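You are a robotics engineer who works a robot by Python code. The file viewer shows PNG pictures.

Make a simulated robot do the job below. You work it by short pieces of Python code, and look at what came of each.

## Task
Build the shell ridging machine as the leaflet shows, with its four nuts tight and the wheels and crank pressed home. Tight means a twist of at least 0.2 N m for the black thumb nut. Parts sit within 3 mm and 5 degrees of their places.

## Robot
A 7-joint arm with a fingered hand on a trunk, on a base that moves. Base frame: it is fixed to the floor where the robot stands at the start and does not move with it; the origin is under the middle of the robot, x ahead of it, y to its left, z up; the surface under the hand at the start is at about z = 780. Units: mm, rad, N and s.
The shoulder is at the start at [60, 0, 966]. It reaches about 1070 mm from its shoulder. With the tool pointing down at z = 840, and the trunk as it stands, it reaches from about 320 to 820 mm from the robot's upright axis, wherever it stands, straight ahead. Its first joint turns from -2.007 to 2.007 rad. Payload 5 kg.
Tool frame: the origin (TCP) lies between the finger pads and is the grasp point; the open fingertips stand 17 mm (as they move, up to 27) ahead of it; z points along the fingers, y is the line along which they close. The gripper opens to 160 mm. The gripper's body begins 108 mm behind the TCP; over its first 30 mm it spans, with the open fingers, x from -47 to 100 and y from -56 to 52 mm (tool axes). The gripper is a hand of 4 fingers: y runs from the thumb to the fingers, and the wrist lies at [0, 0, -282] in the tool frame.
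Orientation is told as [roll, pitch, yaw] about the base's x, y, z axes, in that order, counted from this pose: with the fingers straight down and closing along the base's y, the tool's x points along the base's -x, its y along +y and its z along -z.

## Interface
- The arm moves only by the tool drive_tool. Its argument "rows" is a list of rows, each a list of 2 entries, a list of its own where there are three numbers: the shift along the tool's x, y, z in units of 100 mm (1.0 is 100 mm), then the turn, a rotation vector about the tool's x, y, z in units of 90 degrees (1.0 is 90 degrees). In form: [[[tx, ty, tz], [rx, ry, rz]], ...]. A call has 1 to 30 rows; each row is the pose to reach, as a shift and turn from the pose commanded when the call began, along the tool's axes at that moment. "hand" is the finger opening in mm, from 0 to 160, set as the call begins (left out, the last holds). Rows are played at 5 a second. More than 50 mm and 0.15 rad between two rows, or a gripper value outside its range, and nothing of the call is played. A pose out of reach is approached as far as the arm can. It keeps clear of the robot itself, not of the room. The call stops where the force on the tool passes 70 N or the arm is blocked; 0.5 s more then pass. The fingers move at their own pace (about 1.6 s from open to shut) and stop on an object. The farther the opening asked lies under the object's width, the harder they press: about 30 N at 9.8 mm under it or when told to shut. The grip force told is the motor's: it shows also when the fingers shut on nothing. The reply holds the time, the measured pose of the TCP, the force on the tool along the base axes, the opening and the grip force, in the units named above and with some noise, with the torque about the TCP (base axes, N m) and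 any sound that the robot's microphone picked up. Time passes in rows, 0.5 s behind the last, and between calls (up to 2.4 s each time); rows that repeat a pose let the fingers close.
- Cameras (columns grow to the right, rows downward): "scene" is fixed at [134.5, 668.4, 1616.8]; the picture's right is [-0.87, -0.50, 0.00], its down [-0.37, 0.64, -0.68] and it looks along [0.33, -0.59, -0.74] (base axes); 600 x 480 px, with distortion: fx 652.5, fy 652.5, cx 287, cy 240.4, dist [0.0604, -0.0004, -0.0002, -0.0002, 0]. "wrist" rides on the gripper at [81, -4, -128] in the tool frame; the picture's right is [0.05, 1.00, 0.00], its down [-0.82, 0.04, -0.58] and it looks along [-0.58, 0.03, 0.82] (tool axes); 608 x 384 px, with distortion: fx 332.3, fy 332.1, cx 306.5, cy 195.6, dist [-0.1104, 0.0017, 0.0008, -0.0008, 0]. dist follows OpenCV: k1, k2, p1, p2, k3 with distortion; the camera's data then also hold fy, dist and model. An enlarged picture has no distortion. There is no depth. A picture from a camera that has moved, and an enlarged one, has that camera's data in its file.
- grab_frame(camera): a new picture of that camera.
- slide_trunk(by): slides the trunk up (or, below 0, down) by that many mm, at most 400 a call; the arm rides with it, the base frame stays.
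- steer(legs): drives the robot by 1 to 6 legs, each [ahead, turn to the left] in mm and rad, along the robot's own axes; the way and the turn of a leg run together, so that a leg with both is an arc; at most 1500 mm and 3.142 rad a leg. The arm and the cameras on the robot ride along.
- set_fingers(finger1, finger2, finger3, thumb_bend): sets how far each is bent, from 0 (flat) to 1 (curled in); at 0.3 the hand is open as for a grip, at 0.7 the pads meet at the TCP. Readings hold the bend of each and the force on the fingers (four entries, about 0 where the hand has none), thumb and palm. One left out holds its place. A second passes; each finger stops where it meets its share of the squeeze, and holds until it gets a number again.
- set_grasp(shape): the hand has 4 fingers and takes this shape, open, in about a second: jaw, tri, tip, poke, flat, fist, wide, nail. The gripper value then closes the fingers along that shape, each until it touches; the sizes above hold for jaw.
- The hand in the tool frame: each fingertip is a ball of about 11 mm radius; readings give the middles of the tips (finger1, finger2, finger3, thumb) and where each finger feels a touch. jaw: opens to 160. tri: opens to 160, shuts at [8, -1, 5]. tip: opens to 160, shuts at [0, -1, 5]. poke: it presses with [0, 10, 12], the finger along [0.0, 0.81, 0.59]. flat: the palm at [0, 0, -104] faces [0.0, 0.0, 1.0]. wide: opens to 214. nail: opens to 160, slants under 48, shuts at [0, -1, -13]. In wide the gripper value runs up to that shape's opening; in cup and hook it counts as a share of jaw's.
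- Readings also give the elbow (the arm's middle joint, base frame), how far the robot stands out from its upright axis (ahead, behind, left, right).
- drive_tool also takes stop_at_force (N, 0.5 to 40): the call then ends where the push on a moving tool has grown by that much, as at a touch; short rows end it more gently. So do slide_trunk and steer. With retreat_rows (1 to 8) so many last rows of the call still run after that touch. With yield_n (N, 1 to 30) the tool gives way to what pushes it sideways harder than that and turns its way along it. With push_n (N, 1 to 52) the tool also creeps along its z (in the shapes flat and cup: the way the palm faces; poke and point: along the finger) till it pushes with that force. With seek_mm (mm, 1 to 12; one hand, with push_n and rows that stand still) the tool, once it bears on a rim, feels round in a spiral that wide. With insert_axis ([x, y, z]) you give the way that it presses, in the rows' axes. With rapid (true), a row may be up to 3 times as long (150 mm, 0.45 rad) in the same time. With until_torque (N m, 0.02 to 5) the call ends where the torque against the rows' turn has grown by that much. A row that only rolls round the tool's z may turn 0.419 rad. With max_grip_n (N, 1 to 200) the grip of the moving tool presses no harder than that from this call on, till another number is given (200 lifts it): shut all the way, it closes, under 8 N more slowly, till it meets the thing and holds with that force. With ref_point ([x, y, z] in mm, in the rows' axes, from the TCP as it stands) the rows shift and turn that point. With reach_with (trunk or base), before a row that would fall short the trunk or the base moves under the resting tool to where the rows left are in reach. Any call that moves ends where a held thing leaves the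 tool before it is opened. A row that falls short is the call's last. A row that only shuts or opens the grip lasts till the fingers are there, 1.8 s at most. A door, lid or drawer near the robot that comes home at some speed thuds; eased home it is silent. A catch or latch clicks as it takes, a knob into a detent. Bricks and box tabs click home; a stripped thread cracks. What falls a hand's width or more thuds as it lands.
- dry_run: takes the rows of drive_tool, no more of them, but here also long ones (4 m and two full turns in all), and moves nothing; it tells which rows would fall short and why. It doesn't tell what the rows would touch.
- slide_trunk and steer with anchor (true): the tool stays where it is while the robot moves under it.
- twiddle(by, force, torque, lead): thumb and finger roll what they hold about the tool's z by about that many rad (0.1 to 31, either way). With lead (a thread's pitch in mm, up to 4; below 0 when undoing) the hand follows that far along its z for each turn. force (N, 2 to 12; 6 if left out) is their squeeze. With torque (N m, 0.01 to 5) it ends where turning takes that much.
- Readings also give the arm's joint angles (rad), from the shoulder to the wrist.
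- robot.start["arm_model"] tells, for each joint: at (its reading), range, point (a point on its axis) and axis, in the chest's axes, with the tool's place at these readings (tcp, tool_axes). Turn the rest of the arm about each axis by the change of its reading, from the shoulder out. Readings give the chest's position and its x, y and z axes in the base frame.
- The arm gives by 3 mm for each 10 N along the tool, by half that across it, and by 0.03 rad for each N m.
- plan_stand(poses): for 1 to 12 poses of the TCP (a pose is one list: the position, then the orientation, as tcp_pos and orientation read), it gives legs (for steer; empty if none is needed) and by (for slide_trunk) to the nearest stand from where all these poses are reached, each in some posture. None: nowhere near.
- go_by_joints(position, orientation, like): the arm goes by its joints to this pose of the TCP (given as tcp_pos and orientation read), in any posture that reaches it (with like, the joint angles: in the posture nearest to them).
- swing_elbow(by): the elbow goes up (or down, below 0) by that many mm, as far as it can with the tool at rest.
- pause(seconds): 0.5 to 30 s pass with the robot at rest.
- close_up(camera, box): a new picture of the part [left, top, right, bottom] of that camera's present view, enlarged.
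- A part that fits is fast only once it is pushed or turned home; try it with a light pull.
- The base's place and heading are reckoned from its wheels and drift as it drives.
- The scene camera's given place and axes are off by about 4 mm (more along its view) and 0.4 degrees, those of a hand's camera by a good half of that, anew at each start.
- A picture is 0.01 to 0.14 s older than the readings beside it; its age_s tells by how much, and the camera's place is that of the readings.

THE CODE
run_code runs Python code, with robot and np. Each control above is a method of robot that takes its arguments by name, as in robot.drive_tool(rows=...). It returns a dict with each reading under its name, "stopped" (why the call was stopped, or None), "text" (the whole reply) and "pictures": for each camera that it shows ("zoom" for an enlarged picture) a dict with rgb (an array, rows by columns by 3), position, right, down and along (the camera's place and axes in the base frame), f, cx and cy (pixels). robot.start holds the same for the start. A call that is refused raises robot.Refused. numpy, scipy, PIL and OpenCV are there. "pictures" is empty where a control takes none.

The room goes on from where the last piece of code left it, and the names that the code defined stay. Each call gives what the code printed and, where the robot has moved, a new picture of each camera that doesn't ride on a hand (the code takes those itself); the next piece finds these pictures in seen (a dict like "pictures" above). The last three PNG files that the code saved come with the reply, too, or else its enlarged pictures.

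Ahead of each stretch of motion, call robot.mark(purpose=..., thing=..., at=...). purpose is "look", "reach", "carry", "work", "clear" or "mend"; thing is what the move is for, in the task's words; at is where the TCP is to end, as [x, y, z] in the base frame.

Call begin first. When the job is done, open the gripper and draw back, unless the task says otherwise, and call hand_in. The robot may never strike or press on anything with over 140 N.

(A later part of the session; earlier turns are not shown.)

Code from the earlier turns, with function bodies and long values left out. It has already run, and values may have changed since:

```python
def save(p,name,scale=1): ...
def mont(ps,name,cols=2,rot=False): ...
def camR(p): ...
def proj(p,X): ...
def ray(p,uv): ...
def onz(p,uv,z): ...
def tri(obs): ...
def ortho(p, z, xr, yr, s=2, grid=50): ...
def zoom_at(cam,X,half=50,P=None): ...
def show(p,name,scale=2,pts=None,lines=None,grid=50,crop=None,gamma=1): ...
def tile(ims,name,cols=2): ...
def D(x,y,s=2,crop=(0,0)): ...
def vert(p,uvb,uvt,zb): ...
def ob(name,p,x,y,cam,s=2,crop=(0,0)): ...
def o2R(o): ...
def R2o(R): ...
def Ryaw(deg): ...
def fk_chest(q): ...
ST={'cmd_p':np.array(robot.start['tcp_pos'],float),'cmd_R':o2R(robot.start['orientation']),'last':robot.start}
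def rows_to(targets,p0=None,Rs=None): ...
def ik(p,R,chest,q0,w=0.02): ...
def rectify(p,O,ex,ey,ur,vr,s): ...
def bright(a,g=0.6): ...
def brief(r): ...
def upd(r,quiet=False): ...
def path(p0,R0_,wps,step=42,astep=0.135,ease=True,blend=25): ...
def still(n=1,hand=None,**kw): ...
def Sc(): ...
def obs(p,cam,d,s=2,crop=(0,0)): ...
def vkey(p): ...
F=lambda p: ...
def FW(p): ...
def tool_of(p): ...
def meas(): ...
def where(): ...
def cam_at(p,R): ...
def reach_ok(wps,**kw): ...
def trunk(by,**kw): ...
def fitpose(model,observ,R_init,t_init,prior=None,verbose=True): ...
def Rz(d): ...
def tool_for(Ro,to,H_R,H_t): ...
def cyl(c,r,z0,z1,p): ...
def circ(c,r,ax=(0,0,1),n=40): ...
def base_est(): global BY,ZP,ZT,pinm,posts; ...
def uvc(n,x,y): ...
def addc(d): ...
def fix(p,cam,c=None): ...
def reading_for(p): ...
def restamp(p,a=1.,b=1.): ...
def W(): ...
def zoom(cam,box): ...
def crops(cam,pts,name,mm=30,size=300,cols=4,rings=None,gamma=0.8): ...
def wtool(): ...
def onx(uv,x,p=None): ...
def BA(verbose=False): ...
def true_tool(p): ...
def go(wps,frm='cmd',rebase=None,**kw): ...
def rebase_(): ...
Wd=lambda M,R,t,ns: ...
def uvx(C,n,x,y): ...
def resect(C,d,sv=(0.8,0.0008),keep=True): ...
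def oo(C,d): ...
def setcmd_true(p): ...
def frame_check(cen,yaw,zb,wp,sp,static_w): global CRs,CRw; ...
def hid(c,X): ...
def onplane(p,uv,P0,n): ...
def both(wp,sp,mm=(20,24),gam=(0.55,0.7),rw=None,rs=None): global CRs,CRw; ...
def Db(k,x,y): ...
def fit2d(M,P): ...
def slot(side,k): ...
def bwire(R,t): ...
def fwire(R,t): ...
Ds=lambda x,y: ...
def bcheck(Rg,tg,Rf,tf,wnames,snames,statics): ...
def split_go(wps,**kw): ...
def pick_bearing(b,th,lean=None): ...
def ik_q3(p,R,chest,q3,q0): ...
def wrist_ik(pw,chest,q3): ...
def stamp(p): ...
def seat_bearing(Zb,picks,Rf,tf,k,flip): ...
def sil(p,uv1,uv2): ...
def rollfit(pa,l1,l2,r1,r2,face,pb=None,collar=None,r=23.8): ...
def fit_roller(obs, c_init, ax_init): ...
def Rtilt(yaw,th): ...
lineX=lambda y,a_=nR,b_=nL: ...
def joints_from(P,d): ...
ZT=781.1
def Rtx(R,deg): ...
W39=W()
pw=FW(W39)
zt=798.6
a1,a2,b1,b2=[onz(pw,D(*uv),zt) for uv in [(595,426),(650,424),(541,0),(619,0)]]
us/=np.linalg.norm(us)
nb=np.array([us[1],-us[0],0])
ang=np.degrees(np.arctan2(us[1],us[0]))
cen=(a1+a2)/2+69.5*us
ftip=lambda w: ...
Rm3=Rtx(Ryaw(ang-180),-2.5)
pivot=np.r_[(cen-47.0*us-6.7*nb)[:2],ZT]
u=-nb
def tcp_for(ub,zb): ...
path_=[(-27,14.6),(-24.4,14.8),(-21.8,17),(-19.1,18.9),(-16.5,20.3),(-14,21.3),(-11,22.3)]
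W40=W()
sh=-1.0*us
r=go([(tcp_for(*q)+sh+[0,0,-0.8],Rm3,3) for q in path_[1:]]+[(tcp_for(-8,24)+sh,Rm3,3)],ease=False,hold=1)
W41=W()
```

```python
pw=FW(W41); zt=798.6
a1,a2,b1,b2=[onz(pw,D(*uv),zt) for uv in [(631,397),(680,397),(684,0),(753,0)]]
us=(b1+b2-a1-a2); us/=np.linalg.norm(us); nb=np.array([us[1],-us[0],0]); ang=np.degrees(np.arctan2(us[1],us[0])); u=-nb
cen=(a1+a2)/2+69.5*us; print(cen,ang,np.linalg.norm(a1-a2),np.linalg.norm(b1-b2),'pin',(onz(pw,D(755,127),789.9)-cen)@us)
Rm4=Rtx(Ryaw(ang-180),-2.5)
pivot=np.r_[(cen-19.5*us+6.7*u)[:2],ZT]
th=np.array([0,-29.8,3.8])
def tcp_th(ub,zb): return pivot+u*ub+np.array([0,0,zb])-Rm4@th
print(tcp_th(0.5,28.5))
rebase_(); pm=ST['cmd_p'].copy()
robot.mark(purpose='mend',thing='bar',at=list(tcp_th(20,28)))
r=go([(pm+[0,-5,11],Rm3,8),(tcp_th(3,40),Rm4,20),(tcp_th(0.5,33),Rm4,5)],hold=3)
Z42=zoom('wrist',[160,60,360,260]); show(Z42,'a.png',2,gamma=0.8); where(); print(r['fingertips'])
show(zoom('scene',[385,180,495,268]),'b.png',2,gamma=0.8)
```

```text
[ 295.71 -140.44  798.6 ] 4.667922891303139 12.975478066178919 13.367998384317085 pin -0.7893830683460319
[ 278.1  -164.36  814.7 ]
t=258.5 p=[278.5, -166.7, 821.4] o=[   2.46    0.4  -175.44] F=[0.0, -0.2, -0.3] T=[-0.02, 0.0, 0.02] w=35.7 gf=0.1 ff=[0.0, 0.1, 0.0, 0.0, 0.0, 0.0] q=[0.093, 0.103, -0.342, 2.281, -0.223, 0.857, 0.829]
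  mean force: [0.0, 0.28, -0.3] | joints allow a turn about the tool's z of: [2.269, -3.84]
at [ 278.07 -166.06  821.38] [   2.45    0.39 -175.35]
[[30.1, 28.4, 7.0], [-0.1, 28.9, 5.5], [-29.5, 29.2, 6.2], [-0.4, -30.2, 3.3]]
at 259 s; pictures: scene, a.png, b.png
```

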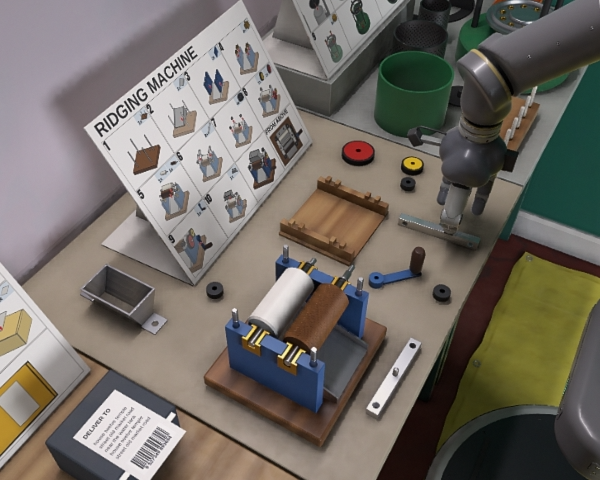

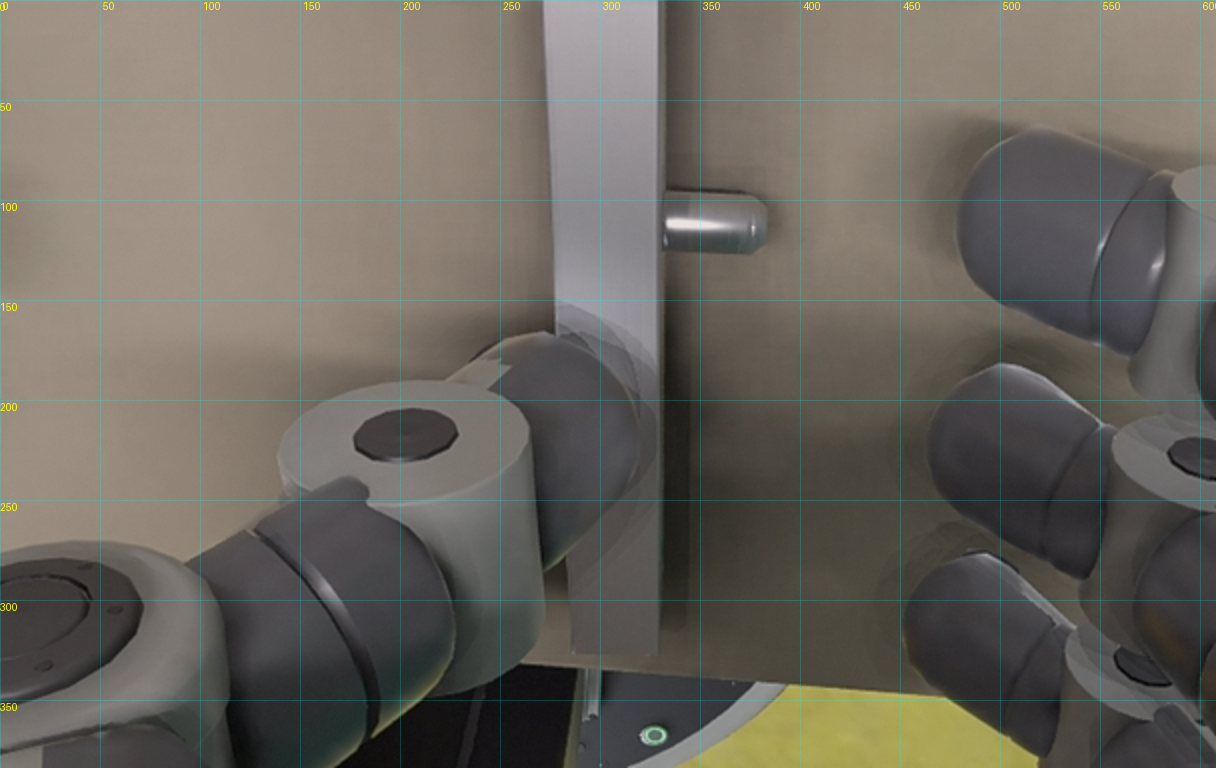

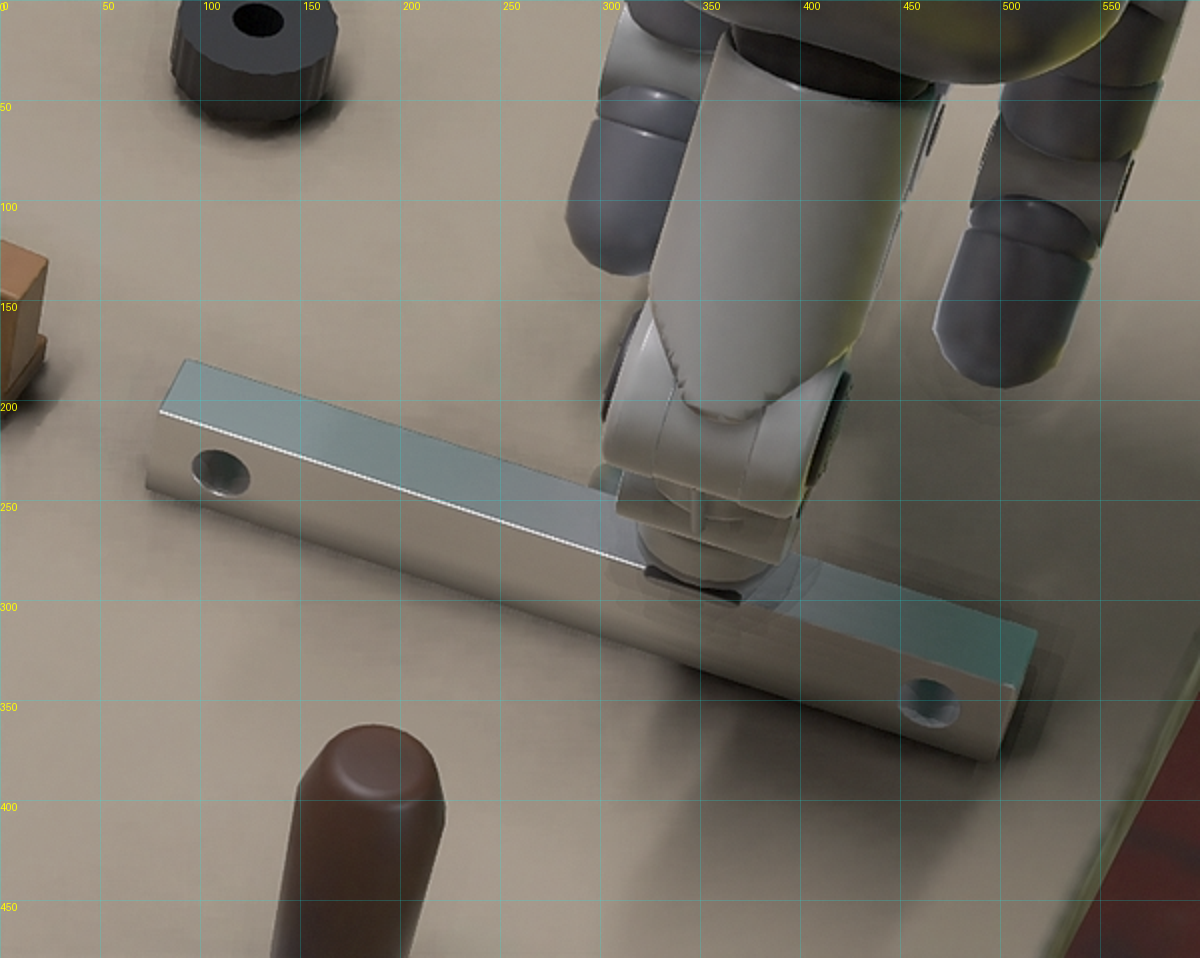

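```python
pz=FW(Z42); tp,tR=true_tool(Z42)
e0=onz(pz,D(555,335),798.6); e1=onz(pz,D(571,652),798.6); e2=onz(pz,D(544,0),798.6); n0=onz(pz,D(663,335),798.6)
ball=tp+tR@np.array([0,-29.9,3.6])
print('edge',(e0-ball)@u,(e1-ball)@u,(e2-ball)@u,'near edge',(n0-ball)@u,'ball z',ball[2])
X=onplane(pz,D(638,440),tp,tR[:,0]); print('ball inner',tR.T@(X-tp))
X=onplane(pz,D(490,343),tp+7*tR[:,0],tR[:,0]); print('nail corner',tR.T@(X-tp),(X-ball)@u)
```

```text
edge 0.9768969336979357 1.8752314351318093 -0.382763983193492 near edge -13.601681467289072 ball z 816.5097198054095
ball inner [  0.   -18.83   4.13]
nail corner [  7.   -39.08  15.47] 8.664212057597872
at 259 s; pictures: none, as the robot has not moved
```

```python
pm=ST['cmd_p'].copy()
r=go([(pm+1.5*u+[0,0,-9.5],Rm4,3)],ease=False,stop_at_force=1.5)
pm=ST['cmd_p'].copy(); Rm_=ST['cmd_R'].copy()
rows=rows_to([(pm,Rm_)]*2+[(pm+u*d,Rm_) for d in [2,5,8,11,14,17]])
r=upd(robot.drive_tool(rows=rows,push_n=2)); rebase_()
W43=W(); show(W43,'a.png',2,gamma=0.8); where()
```

```text
t=259.8 p=[277.2, -164.0, 816.3] o=[   2.58   -0.11 -175.27] F=[0.5, 0.3, 0.2] T=[-0.04, 0.01, 0.0] w=35.4 gf=0.0 ff=[0.1, 0.0, 0.0, 0.0, 0.2, 0.1] q=[0.087, 0.113, -0.34, 2.285, -0.227, 0.848, 0.843]
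  STOPPED: stopped in row 4: the force on the tool changed by as much as was asked; the commanded pose now lies on the row's line, as far along as the tool got
  joints allow a turn about the tool's z of: [2.269, -3.84] | stopped in row 4: the force on the tool changed by as much as was asked; the commanded pose now lies on the row's line, as far along as the tool got
t=261.7 p=[275.1, -148.3, 813.0] o=[   2.69    0.   -175.21] F=[-0.4, 0.8, -0.3] T=[0.03, -0.01, 0.02] w=35.6 gf=0.2 ff=[0.0, 0.0, 0.1, 0.0, 0.1, 0.0] q=[0.061, 0.101, -0.325, 2.311, -0.232, 0.833, 0.897]
  joints allow a turn about the tool's z of: [2.094, -3.84]
at [ 275.25 -147.77  812.51] [   2.7    -0.05 -175.21]
at 262 s; pictures: scene, a.png
```

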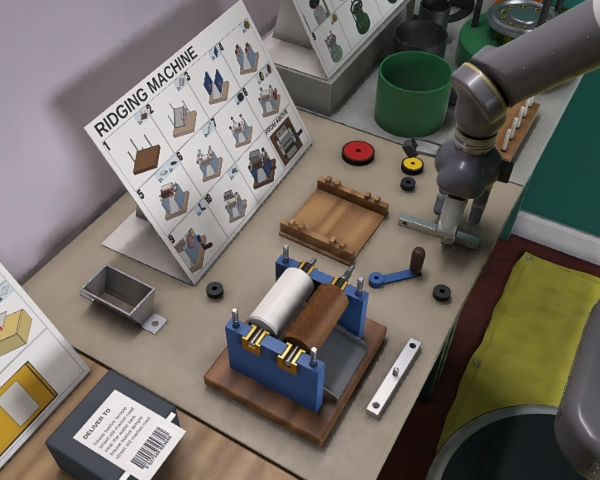

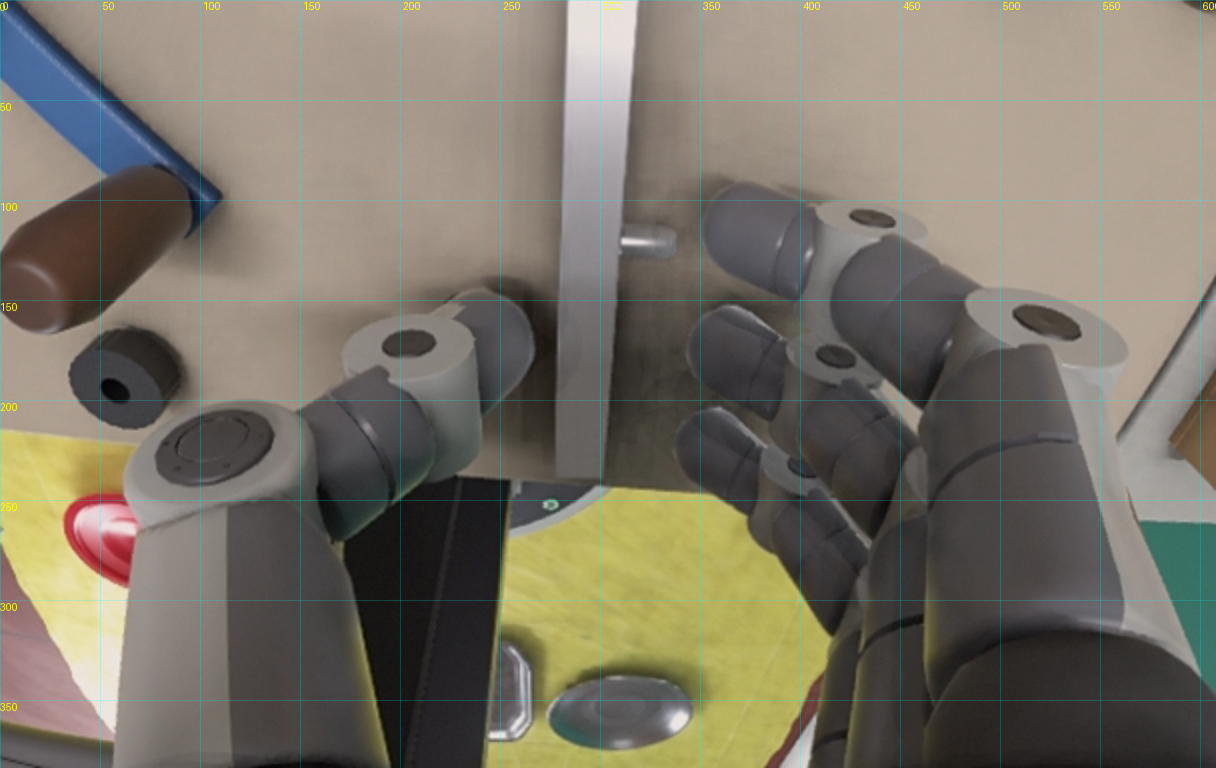

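```python
pw=FW(W43); tp,tR=true_tool(W43); ball=tp+tR@np.array([0,-29.9,3.6])
e0=onz(pw,D(561,240),798.6); e1=onz(pw,D(556,477),798.6); e2=onz(pw,D(568,0),798.6)
print((e0-ball)@u,(e1-ball)@u,(e2-ball)@u,ball)
de=((e0+e1)/2-ball)@u
pm=ST['cmd_p'].copy()
r=go([(pm+u*-4+[0,0,5],Rm4,6),(pm+u*(de-4.5)+[0,0,5],Rm4,8),(pm+u*(de-2)+[0,0,0.3],Rm4,2.5)],ease=False,hold=2)
Z44=zoom('wrist',[160,60,360,260]); show(Z44,'a.png',2,gamma=0.8); where(); print(r['fingertips'])
```

```text
-17.677070176124136 -16.560187233114217 -18.500455200462333 [ 272.77 -118.18  807.5 ]
t=263.6 p=[277.7, -167.4, 814.5] o=[   2.29    0.   -175.33] F=[-0.8, -0.4, 5.4] T=[0.19, 0.0, 0.02] w=35.0 gf=0.1 ff=[0.0, 0.0, 0.0, 0.1, 5.9, 0.1] q=[0.096, 0.12, -0.342, 2.279, -0.213, 0.846, 0.824]
  mean force: [-0.37, -0.38, 5.3] | touch: [-, -, -, [-0.2, -29.7, 16.0]] | joints allow a turn about the tool's z of: [2.269, -3.84]
at [ 277.62 -166.81  814.56] [   2.33    0.02 -175.25]
[[30.1, 28.4, 7.0], [-0.1, 28.9, 5.5], [-29.5, 29.2, 6.2], [0.0, -28.7, 4.0]]
at 264 s; pictures: scene, a.png
```

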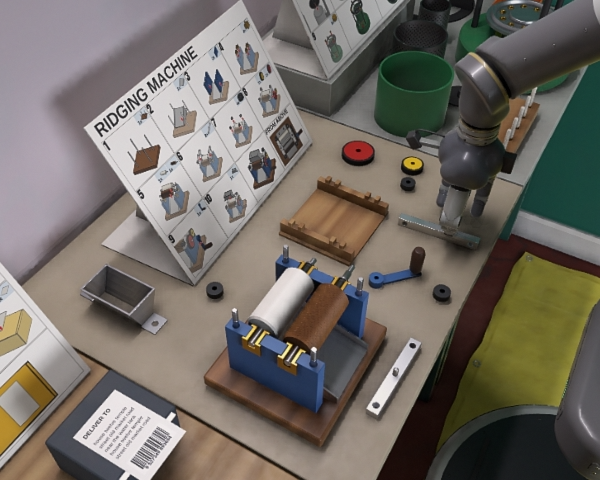

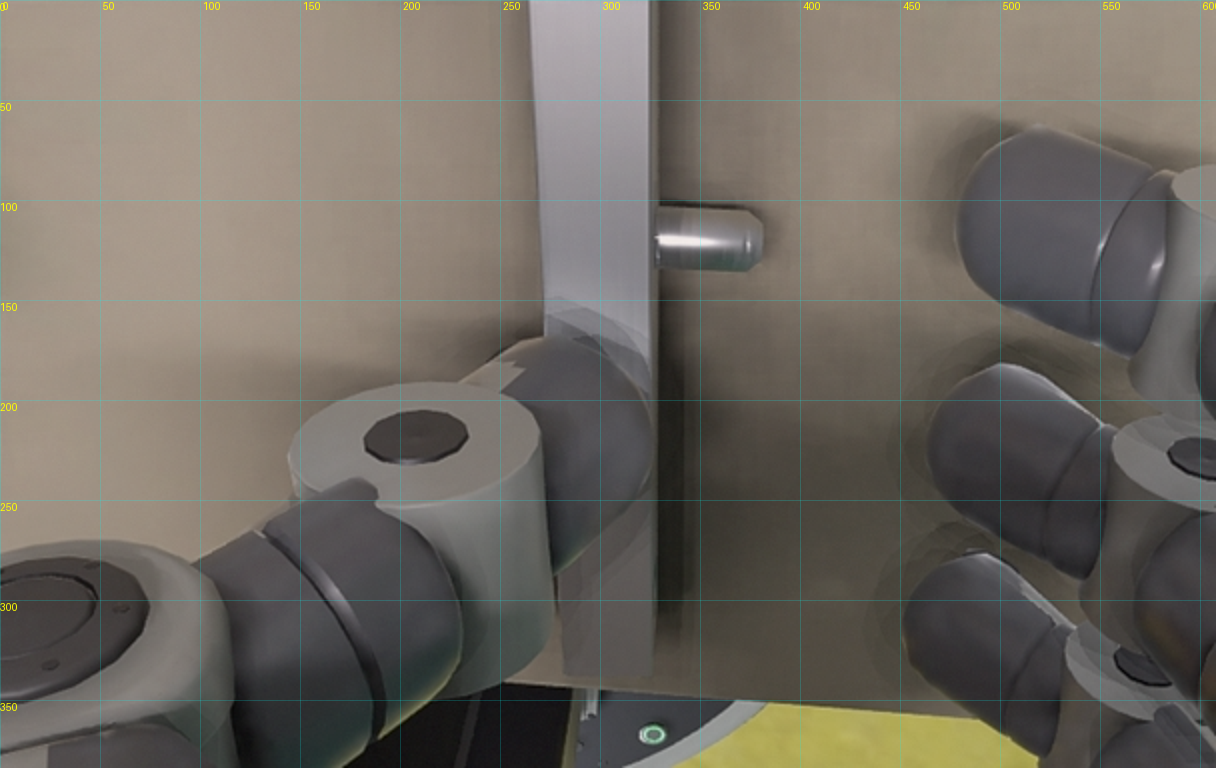

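```python
pm=ST['cmd_p'].copy(); print(pm)
r=go([(pm+u*10+[0,0,0.3],Rm4,2.5),(pm+u*19+[0,0,-0.5],Rm4,2.5)],ease=False)
W45=W(); show(W45,'a.png',2,gamma=0.8); where()
```

```text
[ 276.81 -166.83  812.81]
t=265.7 p=[274.9, -148.0, 812.1] o=[   2.52    0.11 -175.27] F=[0.0, 0.0, -1.0] T=[0.01, -0.04, -0.01] w=35.6 gf=0.1 ff=[0.1, 0.1, 0.1, 0.0, 0.2, 0.0] q=[0.065, 0.103, -0.325, 2.311, -0.225, 0.831, 0.89]
  joints allow a turn about the tool's z of: [2.094, -3.84]
at [ 274.76 -147.99  811.79] [   2.51    0.03 -175.24]
at 266 s; pictures: scene, a.png
```

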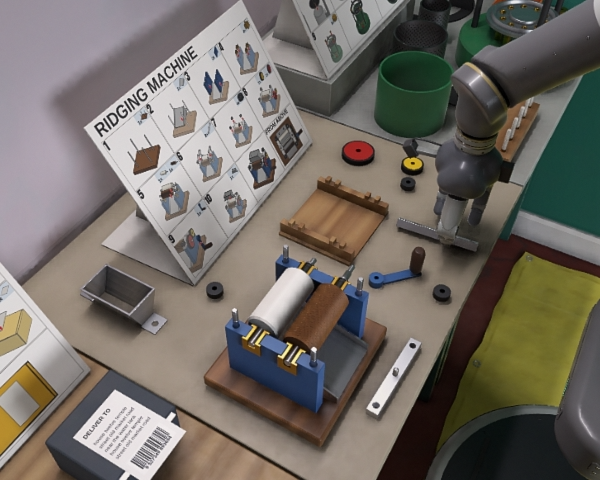

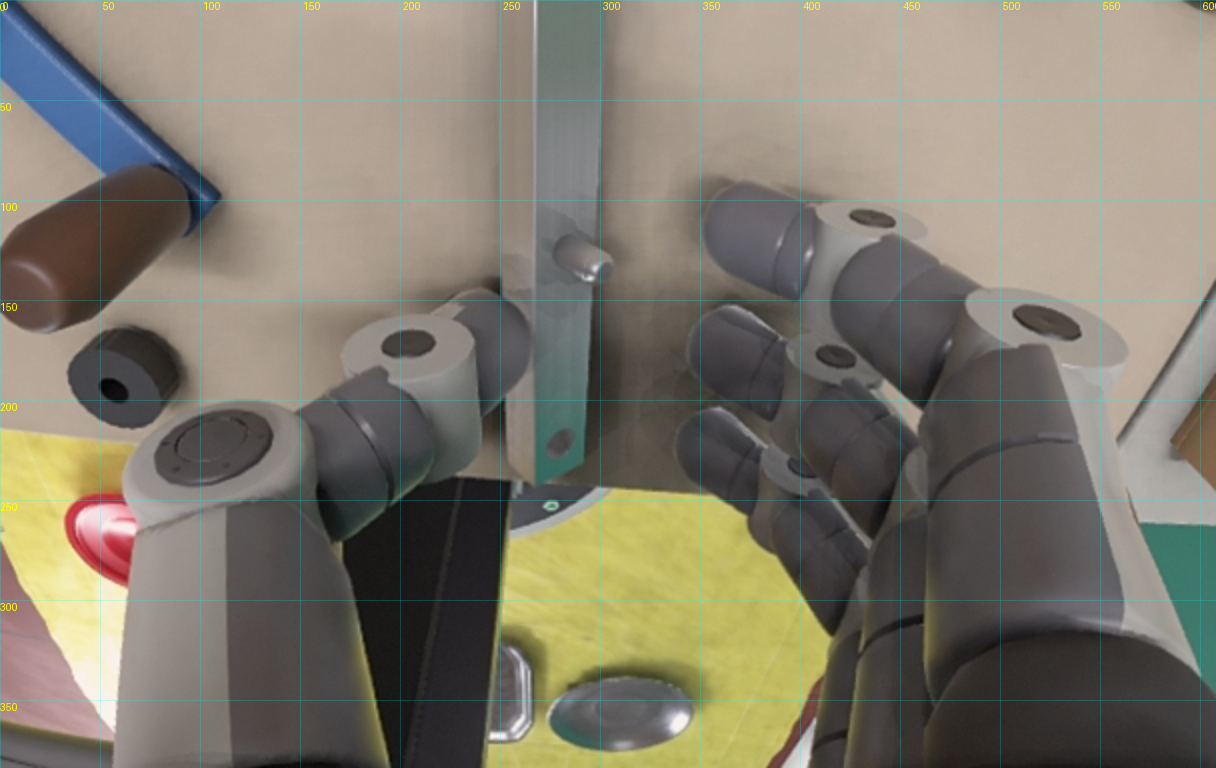

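```python
pm=ST['cmd_p'].copy()
r=go([(pm+u*13+[0,0,-2],Rm4,3.5),(pm+u*18+[0,0,8],Rm4,8),(pm+u*22+us*19+[0,0,55],Ryaw(ang-180),25)],ease=False)
W46=W(); show(W46,'a.png',2,gamma=0.8); where()
r=upd(robot.set_grasp(shape='nail')); print(r['fingertips'],r['bend'])
r=still(2,hand=29); print(r['fingertips'],r['bend'])
W47=W(); show(W47,'b.png',2,gamma=0.8)
show(zoom('scene',[385,140,525,252]),'c.png',2,gamma=0.8)
```

```text
t=267.7 p=[292.6, -124.5, 867.5] o=[  -0.11    0.17 -175.27] F=[0.0, 0.3, 1.3] T=[-0.02, -0.02, -0.01] w=35.1 gf=0.1 ff=[0.0, 0.1, 0.0, 0.1, 0.1, 0.0] q=[0.035, 0.031, -0.304, 2.213, -0.265, 1.051, 0.857]
  joints allow a turn about the tool's z of: [2.094, -3.84]
at [ 292.72 -124.16  867.7 ] [  -0.15    0.17 -175.31]
t=268.6 p=[292.6, -124.7, 867.1] o=[  -0.11    0.06 -175.27] F=[0.4, -0.1, 0.9] T=[-0.01, -0.02, 0.0] w=159.0 gf=0.0 ff=[0.0, 0.1, 0.0, 0.1, 0.0, 0.1] q=[0.037, 0.033, -0.304, 2.213, -0.265, 1.051, 0.857]
[[29.9, 123.0, -13.6], [-0.6, 89.1, 7.0], [-30.1, 122.0, -12.1], [-0.5, -90.4, 5.2]] [0.03, 0.31, 0.03, 0.31]
t=271.6 p=[292.6, -124.7, 867.1] o=[  -0.11    0.06 -175.27] F=[0.4, -0.5, 0.4] T=[0.0, -0.03, 0.02] w=29.4 gf=0.0 ff=[0.1, 0.0, 0.1, 0.0, 0.0, 0.0] q=[0.037, 0.033, -0.304, 2.213, -0.264, 1.051, 0.855]
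  mean force: [-0.23, 0.0, -0.03] | joints allow a turn about the tool's z of: [2.094, -3.84]
[[29.9, 123.0, -13.6], [-0.6, 24.1, -12.3], [-30.4, 123.3, -14.1], [0.4, -28.6, -13.7]] [0.02, 0.68, 0.01, 0.53]
at 272 s; pictures: scene, a.png, b.png, c.png
```

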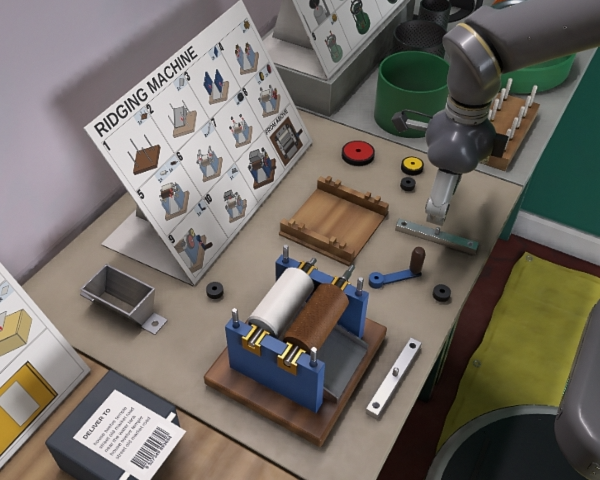

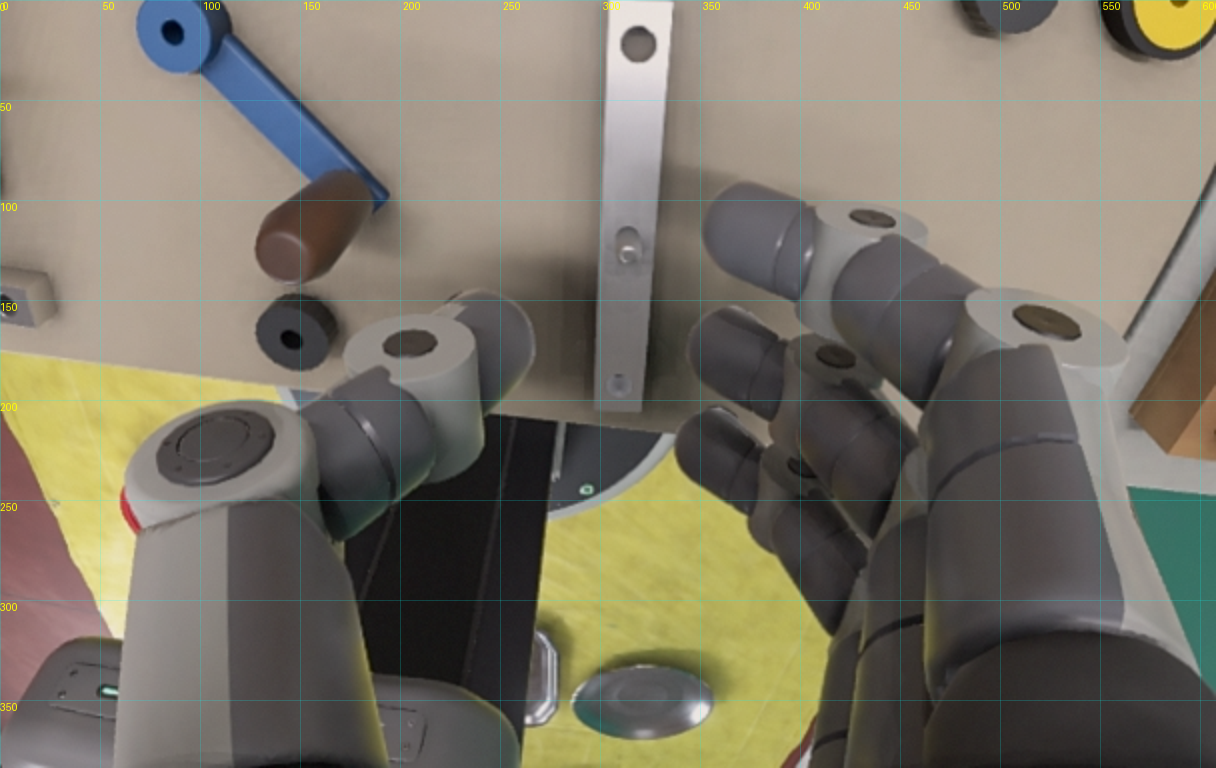

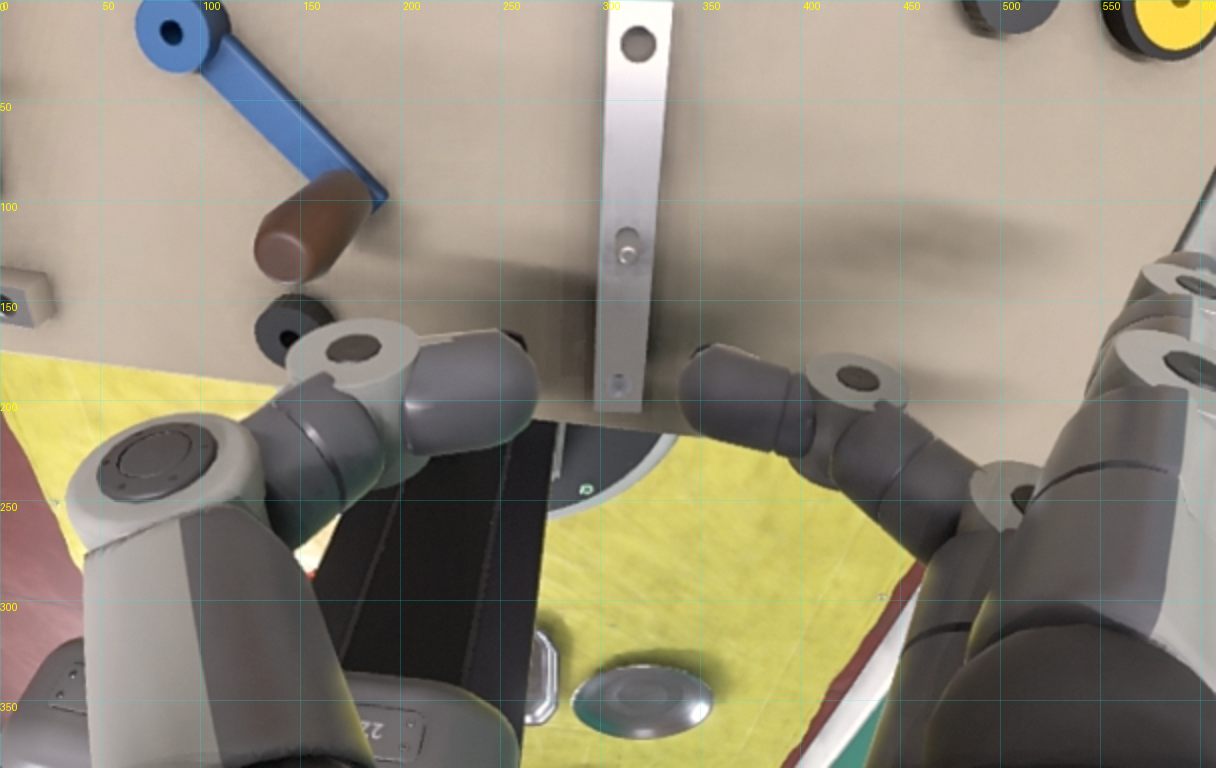

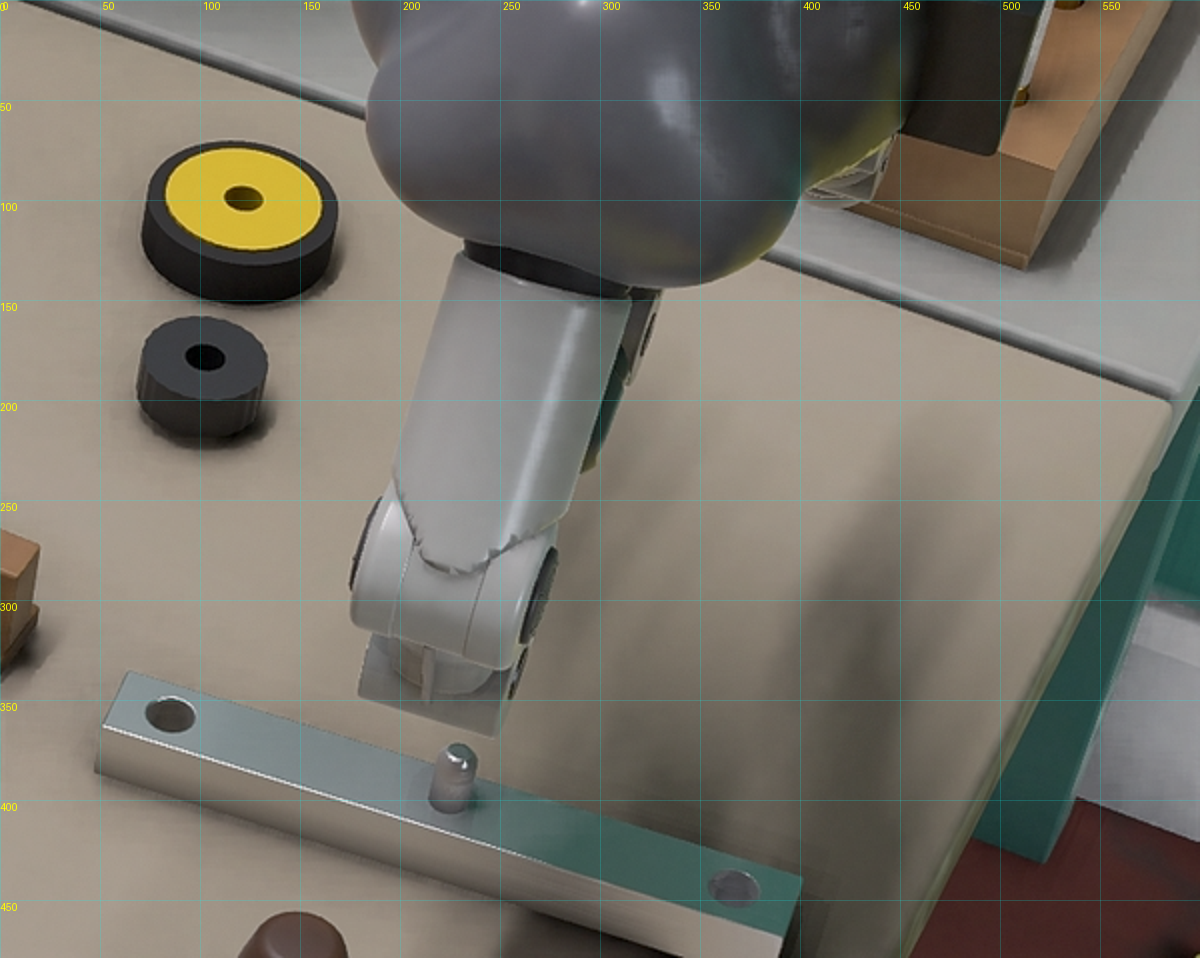

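```python
Z47=zoom('wrist',[230,130,390,231]); show(Z47,'a.png',2,gamma=0.6)
joints_from(W47,{'tD':((353,348),14),'tP':((157,457),16.5),'fD':((857,378),12),'fP':((1040,497),13)})
pw=FW(W47); h1=onz(pw,D(638,44),794.5); h2=onz(pw,D(619,384),794.5); print(h1,h2,(h1+h2)/2,np.linalg.norm(h1-h2),np.degrees(np.arctan2(*(h1-h2)[[1,0]])),onz(pw,D(628,252),808.4),onz(pw,D(172,32),794.5),onz(pw,D(283,256),840.4))
where()
```

```text
tD [ 14.   -50.39 -21.86]
tP [ 16.5  -68.83 -58.27]
fD [ 12.    47.85 -22.5 ]
fP [ 13.    68.27 -56.72]
[ 351.45 -123.99  794.5 ] [ 236.87 -133.97  794.5 ] [ 294.16 -128.98  794.5 ] 115.01344626731102 4.979605624505203 [ 294.63 -128.89  808.4 ] [343.15  10.97 794.5 ] [296.49 -37.92 840.4 ]
at [ 292.73 -124.35  867.28] [  -0.16    0.1  -175.3 ]
at 272 s; pictures: a.png
```

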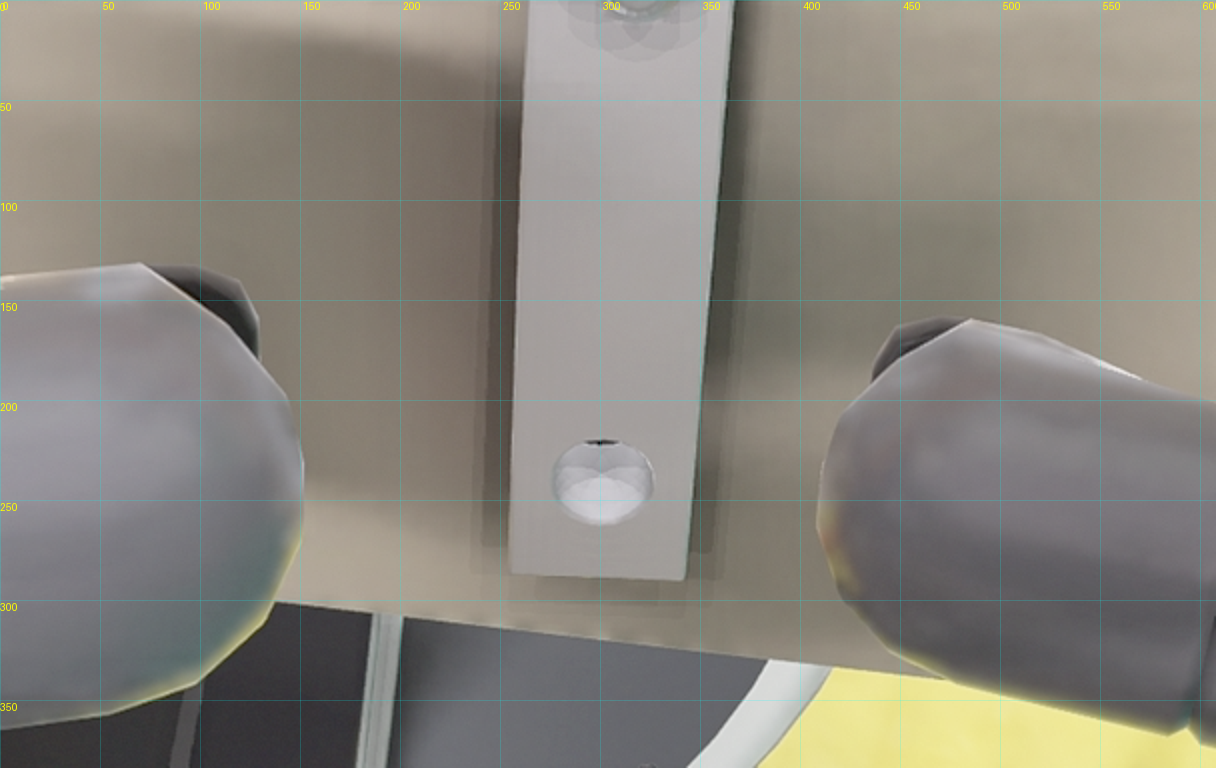

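```python
cB=(h1+h2)/2; angB=4.98; Rn=Ryaw(angB-180)
Gn=cB-Rn@np.array([0,-2.4,0]); Gn[2]=786; print(Gn)
robot.mark(purpose='mend',thing='bar',at=[Gn[0],Gn[1],782.0])
rebase_()
r=go([(Gn+[0,-1,40],Rn,25),(Gn+[0,0,14],Rn,15)],hand=26,hold=2,max_grip_n=5)
print(r['fingertips'])
W48=W(); show(W48,'a.png',2,gamma=0.8); where()
```

```text
[ 294.37 -131.37  786.  ]
t=273.1 p=[293.1, -131.0, 799.2] o=[   0.06    0.   -175.27] F=[0.8, 0.4, -0.4] T=[0.03, -0.04, -0.01] w=26.7 gf=0.1 ff=[0.0, 0.1, 0.1, 0.1, 0.0, 0.0] q=[0.058, 0.164, -0.305, 2.276, -0.143, 0.827, 0.857]
  mean force: [0.26, -0.05, -0.1] | joints allow a turn about the tool's z of: [2.269, -4.014]
[[29.7, 124.6, -14.9], [0.2, 22.8, -12.1], [-30.9, 125.0, -14.4], [-0.1, -25.4, -13.9]]
at [ 293.06 -131.04  799.58] [   0.08    0.02 -175.27]
at 273 s; pictures: scene, a.png
```

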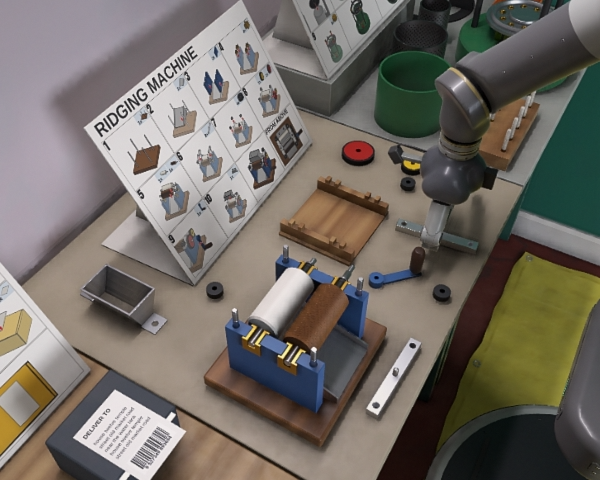

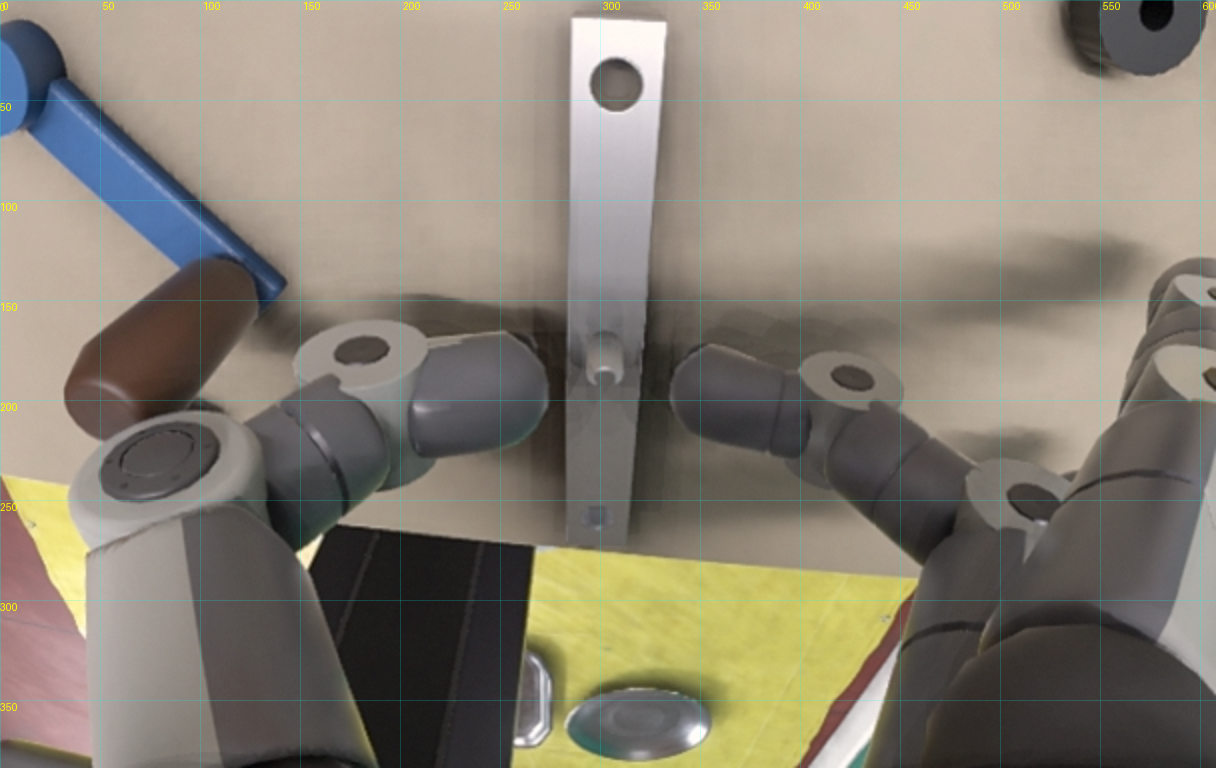

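```python
pw=FW(W48); tp,tR=true_tool(W48); h1=onz(pw,D(616,84),794.5); h2=onz(pw,D(597,517),794.5); pt=onz(pw,D(604,378),808.4)
print(tR.T@(h1-tp),tR.T@(h2-tp),tR.T@(pt-tp))
d=tR.T@((h1+h2)/2-tp); pm=ST['cmd_p'].copy(); sh=tR@np.array([d[0],d[1]+1.4,0]); print(sh)
r=go([(pm+sh+[0,0,-15],Rn,6)],ease=False,quiet=True)
r=still(4,push_n=3); print(r['fingertips']); where()
r=still(5,hand=0,max_grip_n=5,push_n=3); print(r['fingertips']); rebase_()
Z49=zoom('wrist',[226,20,388,290]); show(Z49,'a.png',2,gamma=0.7); where()
```

```text
[58.72 -1.86  5.09] [-56.79  -1.64   5.06] [ 0.47 -1.71 -8.82]
[ 0.93  0.43 -0.  ]
t=275.3 p=[295.5, -130.4, 780.8] o=[   0.      0.06 -175.15] F=[0.0, -0.9, 0.3] T=[0.01, 0.02, 0.0] w=26.7 gf=0.1 ff=[0.1, 0.0, 0.0, 0.1, 0.5, 0.1] q=[0.065, 0.206, -0.298, 2.285, -0.103, 0.768, 0.853]
  mean force: [0.23, -0.17, 0.03] | touch: [-, -, -, [5.9, -83.4, -52.1]] | joints allow a turn about the tool's z of: [4.189, -4.014]
[[29.7, 124.6, -14.9], [0.2, 22.8, -12.1], [-30.9, 125.0, -14.4], [-0.1, -25.4, -13.9]]
at [ 295.22 -130.43  780.82] [   0.05    0.01 -175.11]
t=277.4 p=[296.5, -132.8, 781.8] o=[   1.32    0.29 -175.33] F=[0.3, -4.1, 4.9] T=[-0.62, -0.07, 0.01] w=13.7 gf=5.2 ff=[2.8, 4.0, 2.8, 0.0, 4.0, 0.1] q=[0.051, 0.202, -0.305, 2.288, -0.126, 0.752, 0.887]
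  mean force: [-0.28, -3.01, 4.56] | touch: [[29.5, 111.0, 4.4], [-0.2, 7.1, -11.9], [-30.8, 110.6, 4.5], [0.2, -10.1, -12.8]] | joints allow a turn about the tool's z of: [4.189, -4.014]
[[29.9, 110.6, -4.7], [0.7, 16.6, -11.8], [-29.8, 111.1, -5.0], [-0.3, -21.2, -13.5]]
at [ 296.2  -132.6   781.74] [   1.3     0.22 -175.18]
at 277 s; pictures: scene, a.png
```

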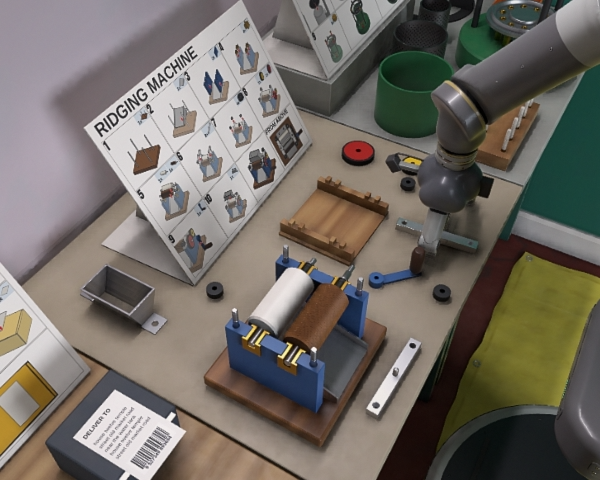

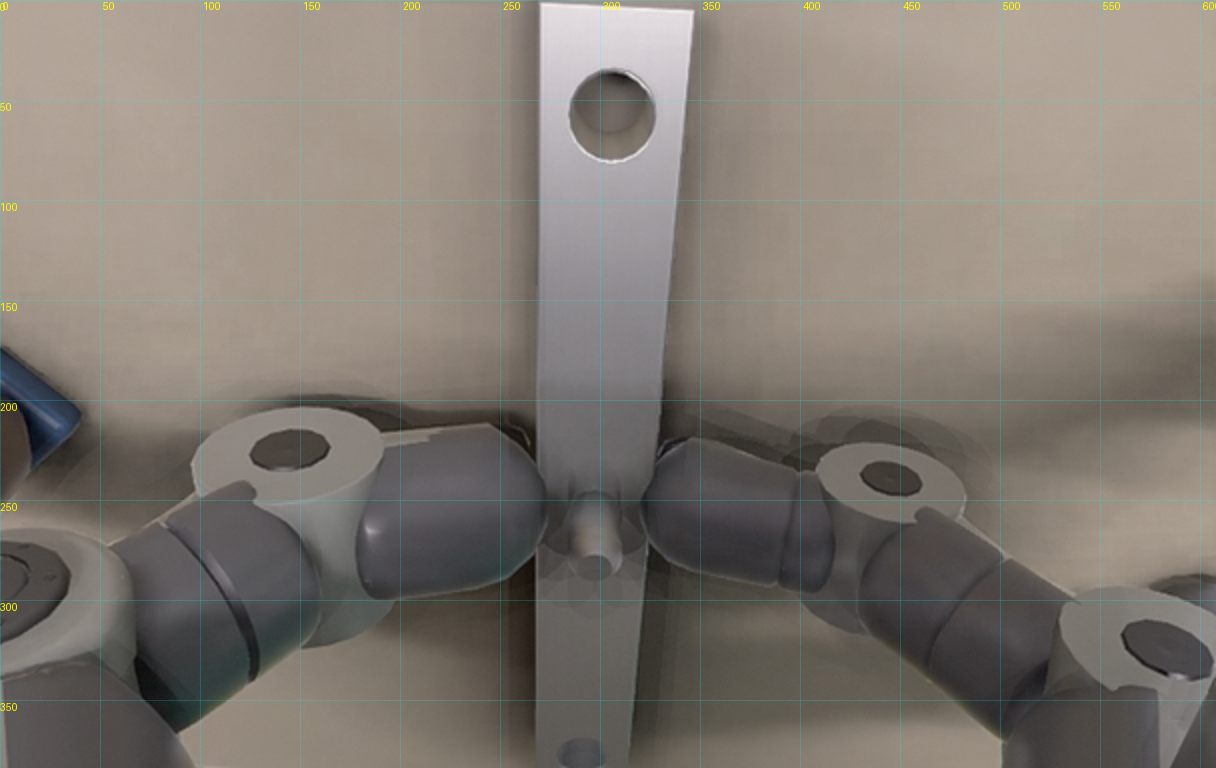

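```python
robot.mark(purpose='carry',thing='bar',at=[381.3,137.0,912.0])
pm=ST['cmd_p'].copy()
r=go([(pm+[0,-0.5,24],Rn,8)],ease=False,hold=1)
print(r['fingertips'])
Z50=zoom('wrist',[226,20,388,290]); tile([show(Z49,None,1,gamma=0.8),show(Z50,None,1,gamma=0.8)],'a.png',2); where()
show(zoom('scene',[385,180,495,268]),'b.png',2,gamma=0.8)
```

```text
t=278.6 p=[295.7, -131.5, 804.2] o=[  -1.15   -0.11 -174.98] F=[0.3, 0.0, -1.1] T=[-0.01, 0.0, 0.02] w=13.6 gf=4.7 ff=[0.1, 4.0, 0.0, 0.1, 4.1, 0.0] q=[0.073, 0.164, -0.304, 2.257, -0.131, 0.862, 0.815]
  touch: [-, [0.3, 8.2, -11.8], -, [0.4, -10.5, -13.3]] | joints allow a turn about the tool's z of: [2.269, -3.84]
[[30.0, 100.5, 2.1], [0.7, 16.6, -11.8], [-29.9, 99.4, 1.9], [-0.3, -21.2, -13.5]]
at [ 295.37 -131.63  803.96] [  -1.1    -0.18 -175.  ]
at 279 s; pictures: scene, a.png, b.png
```

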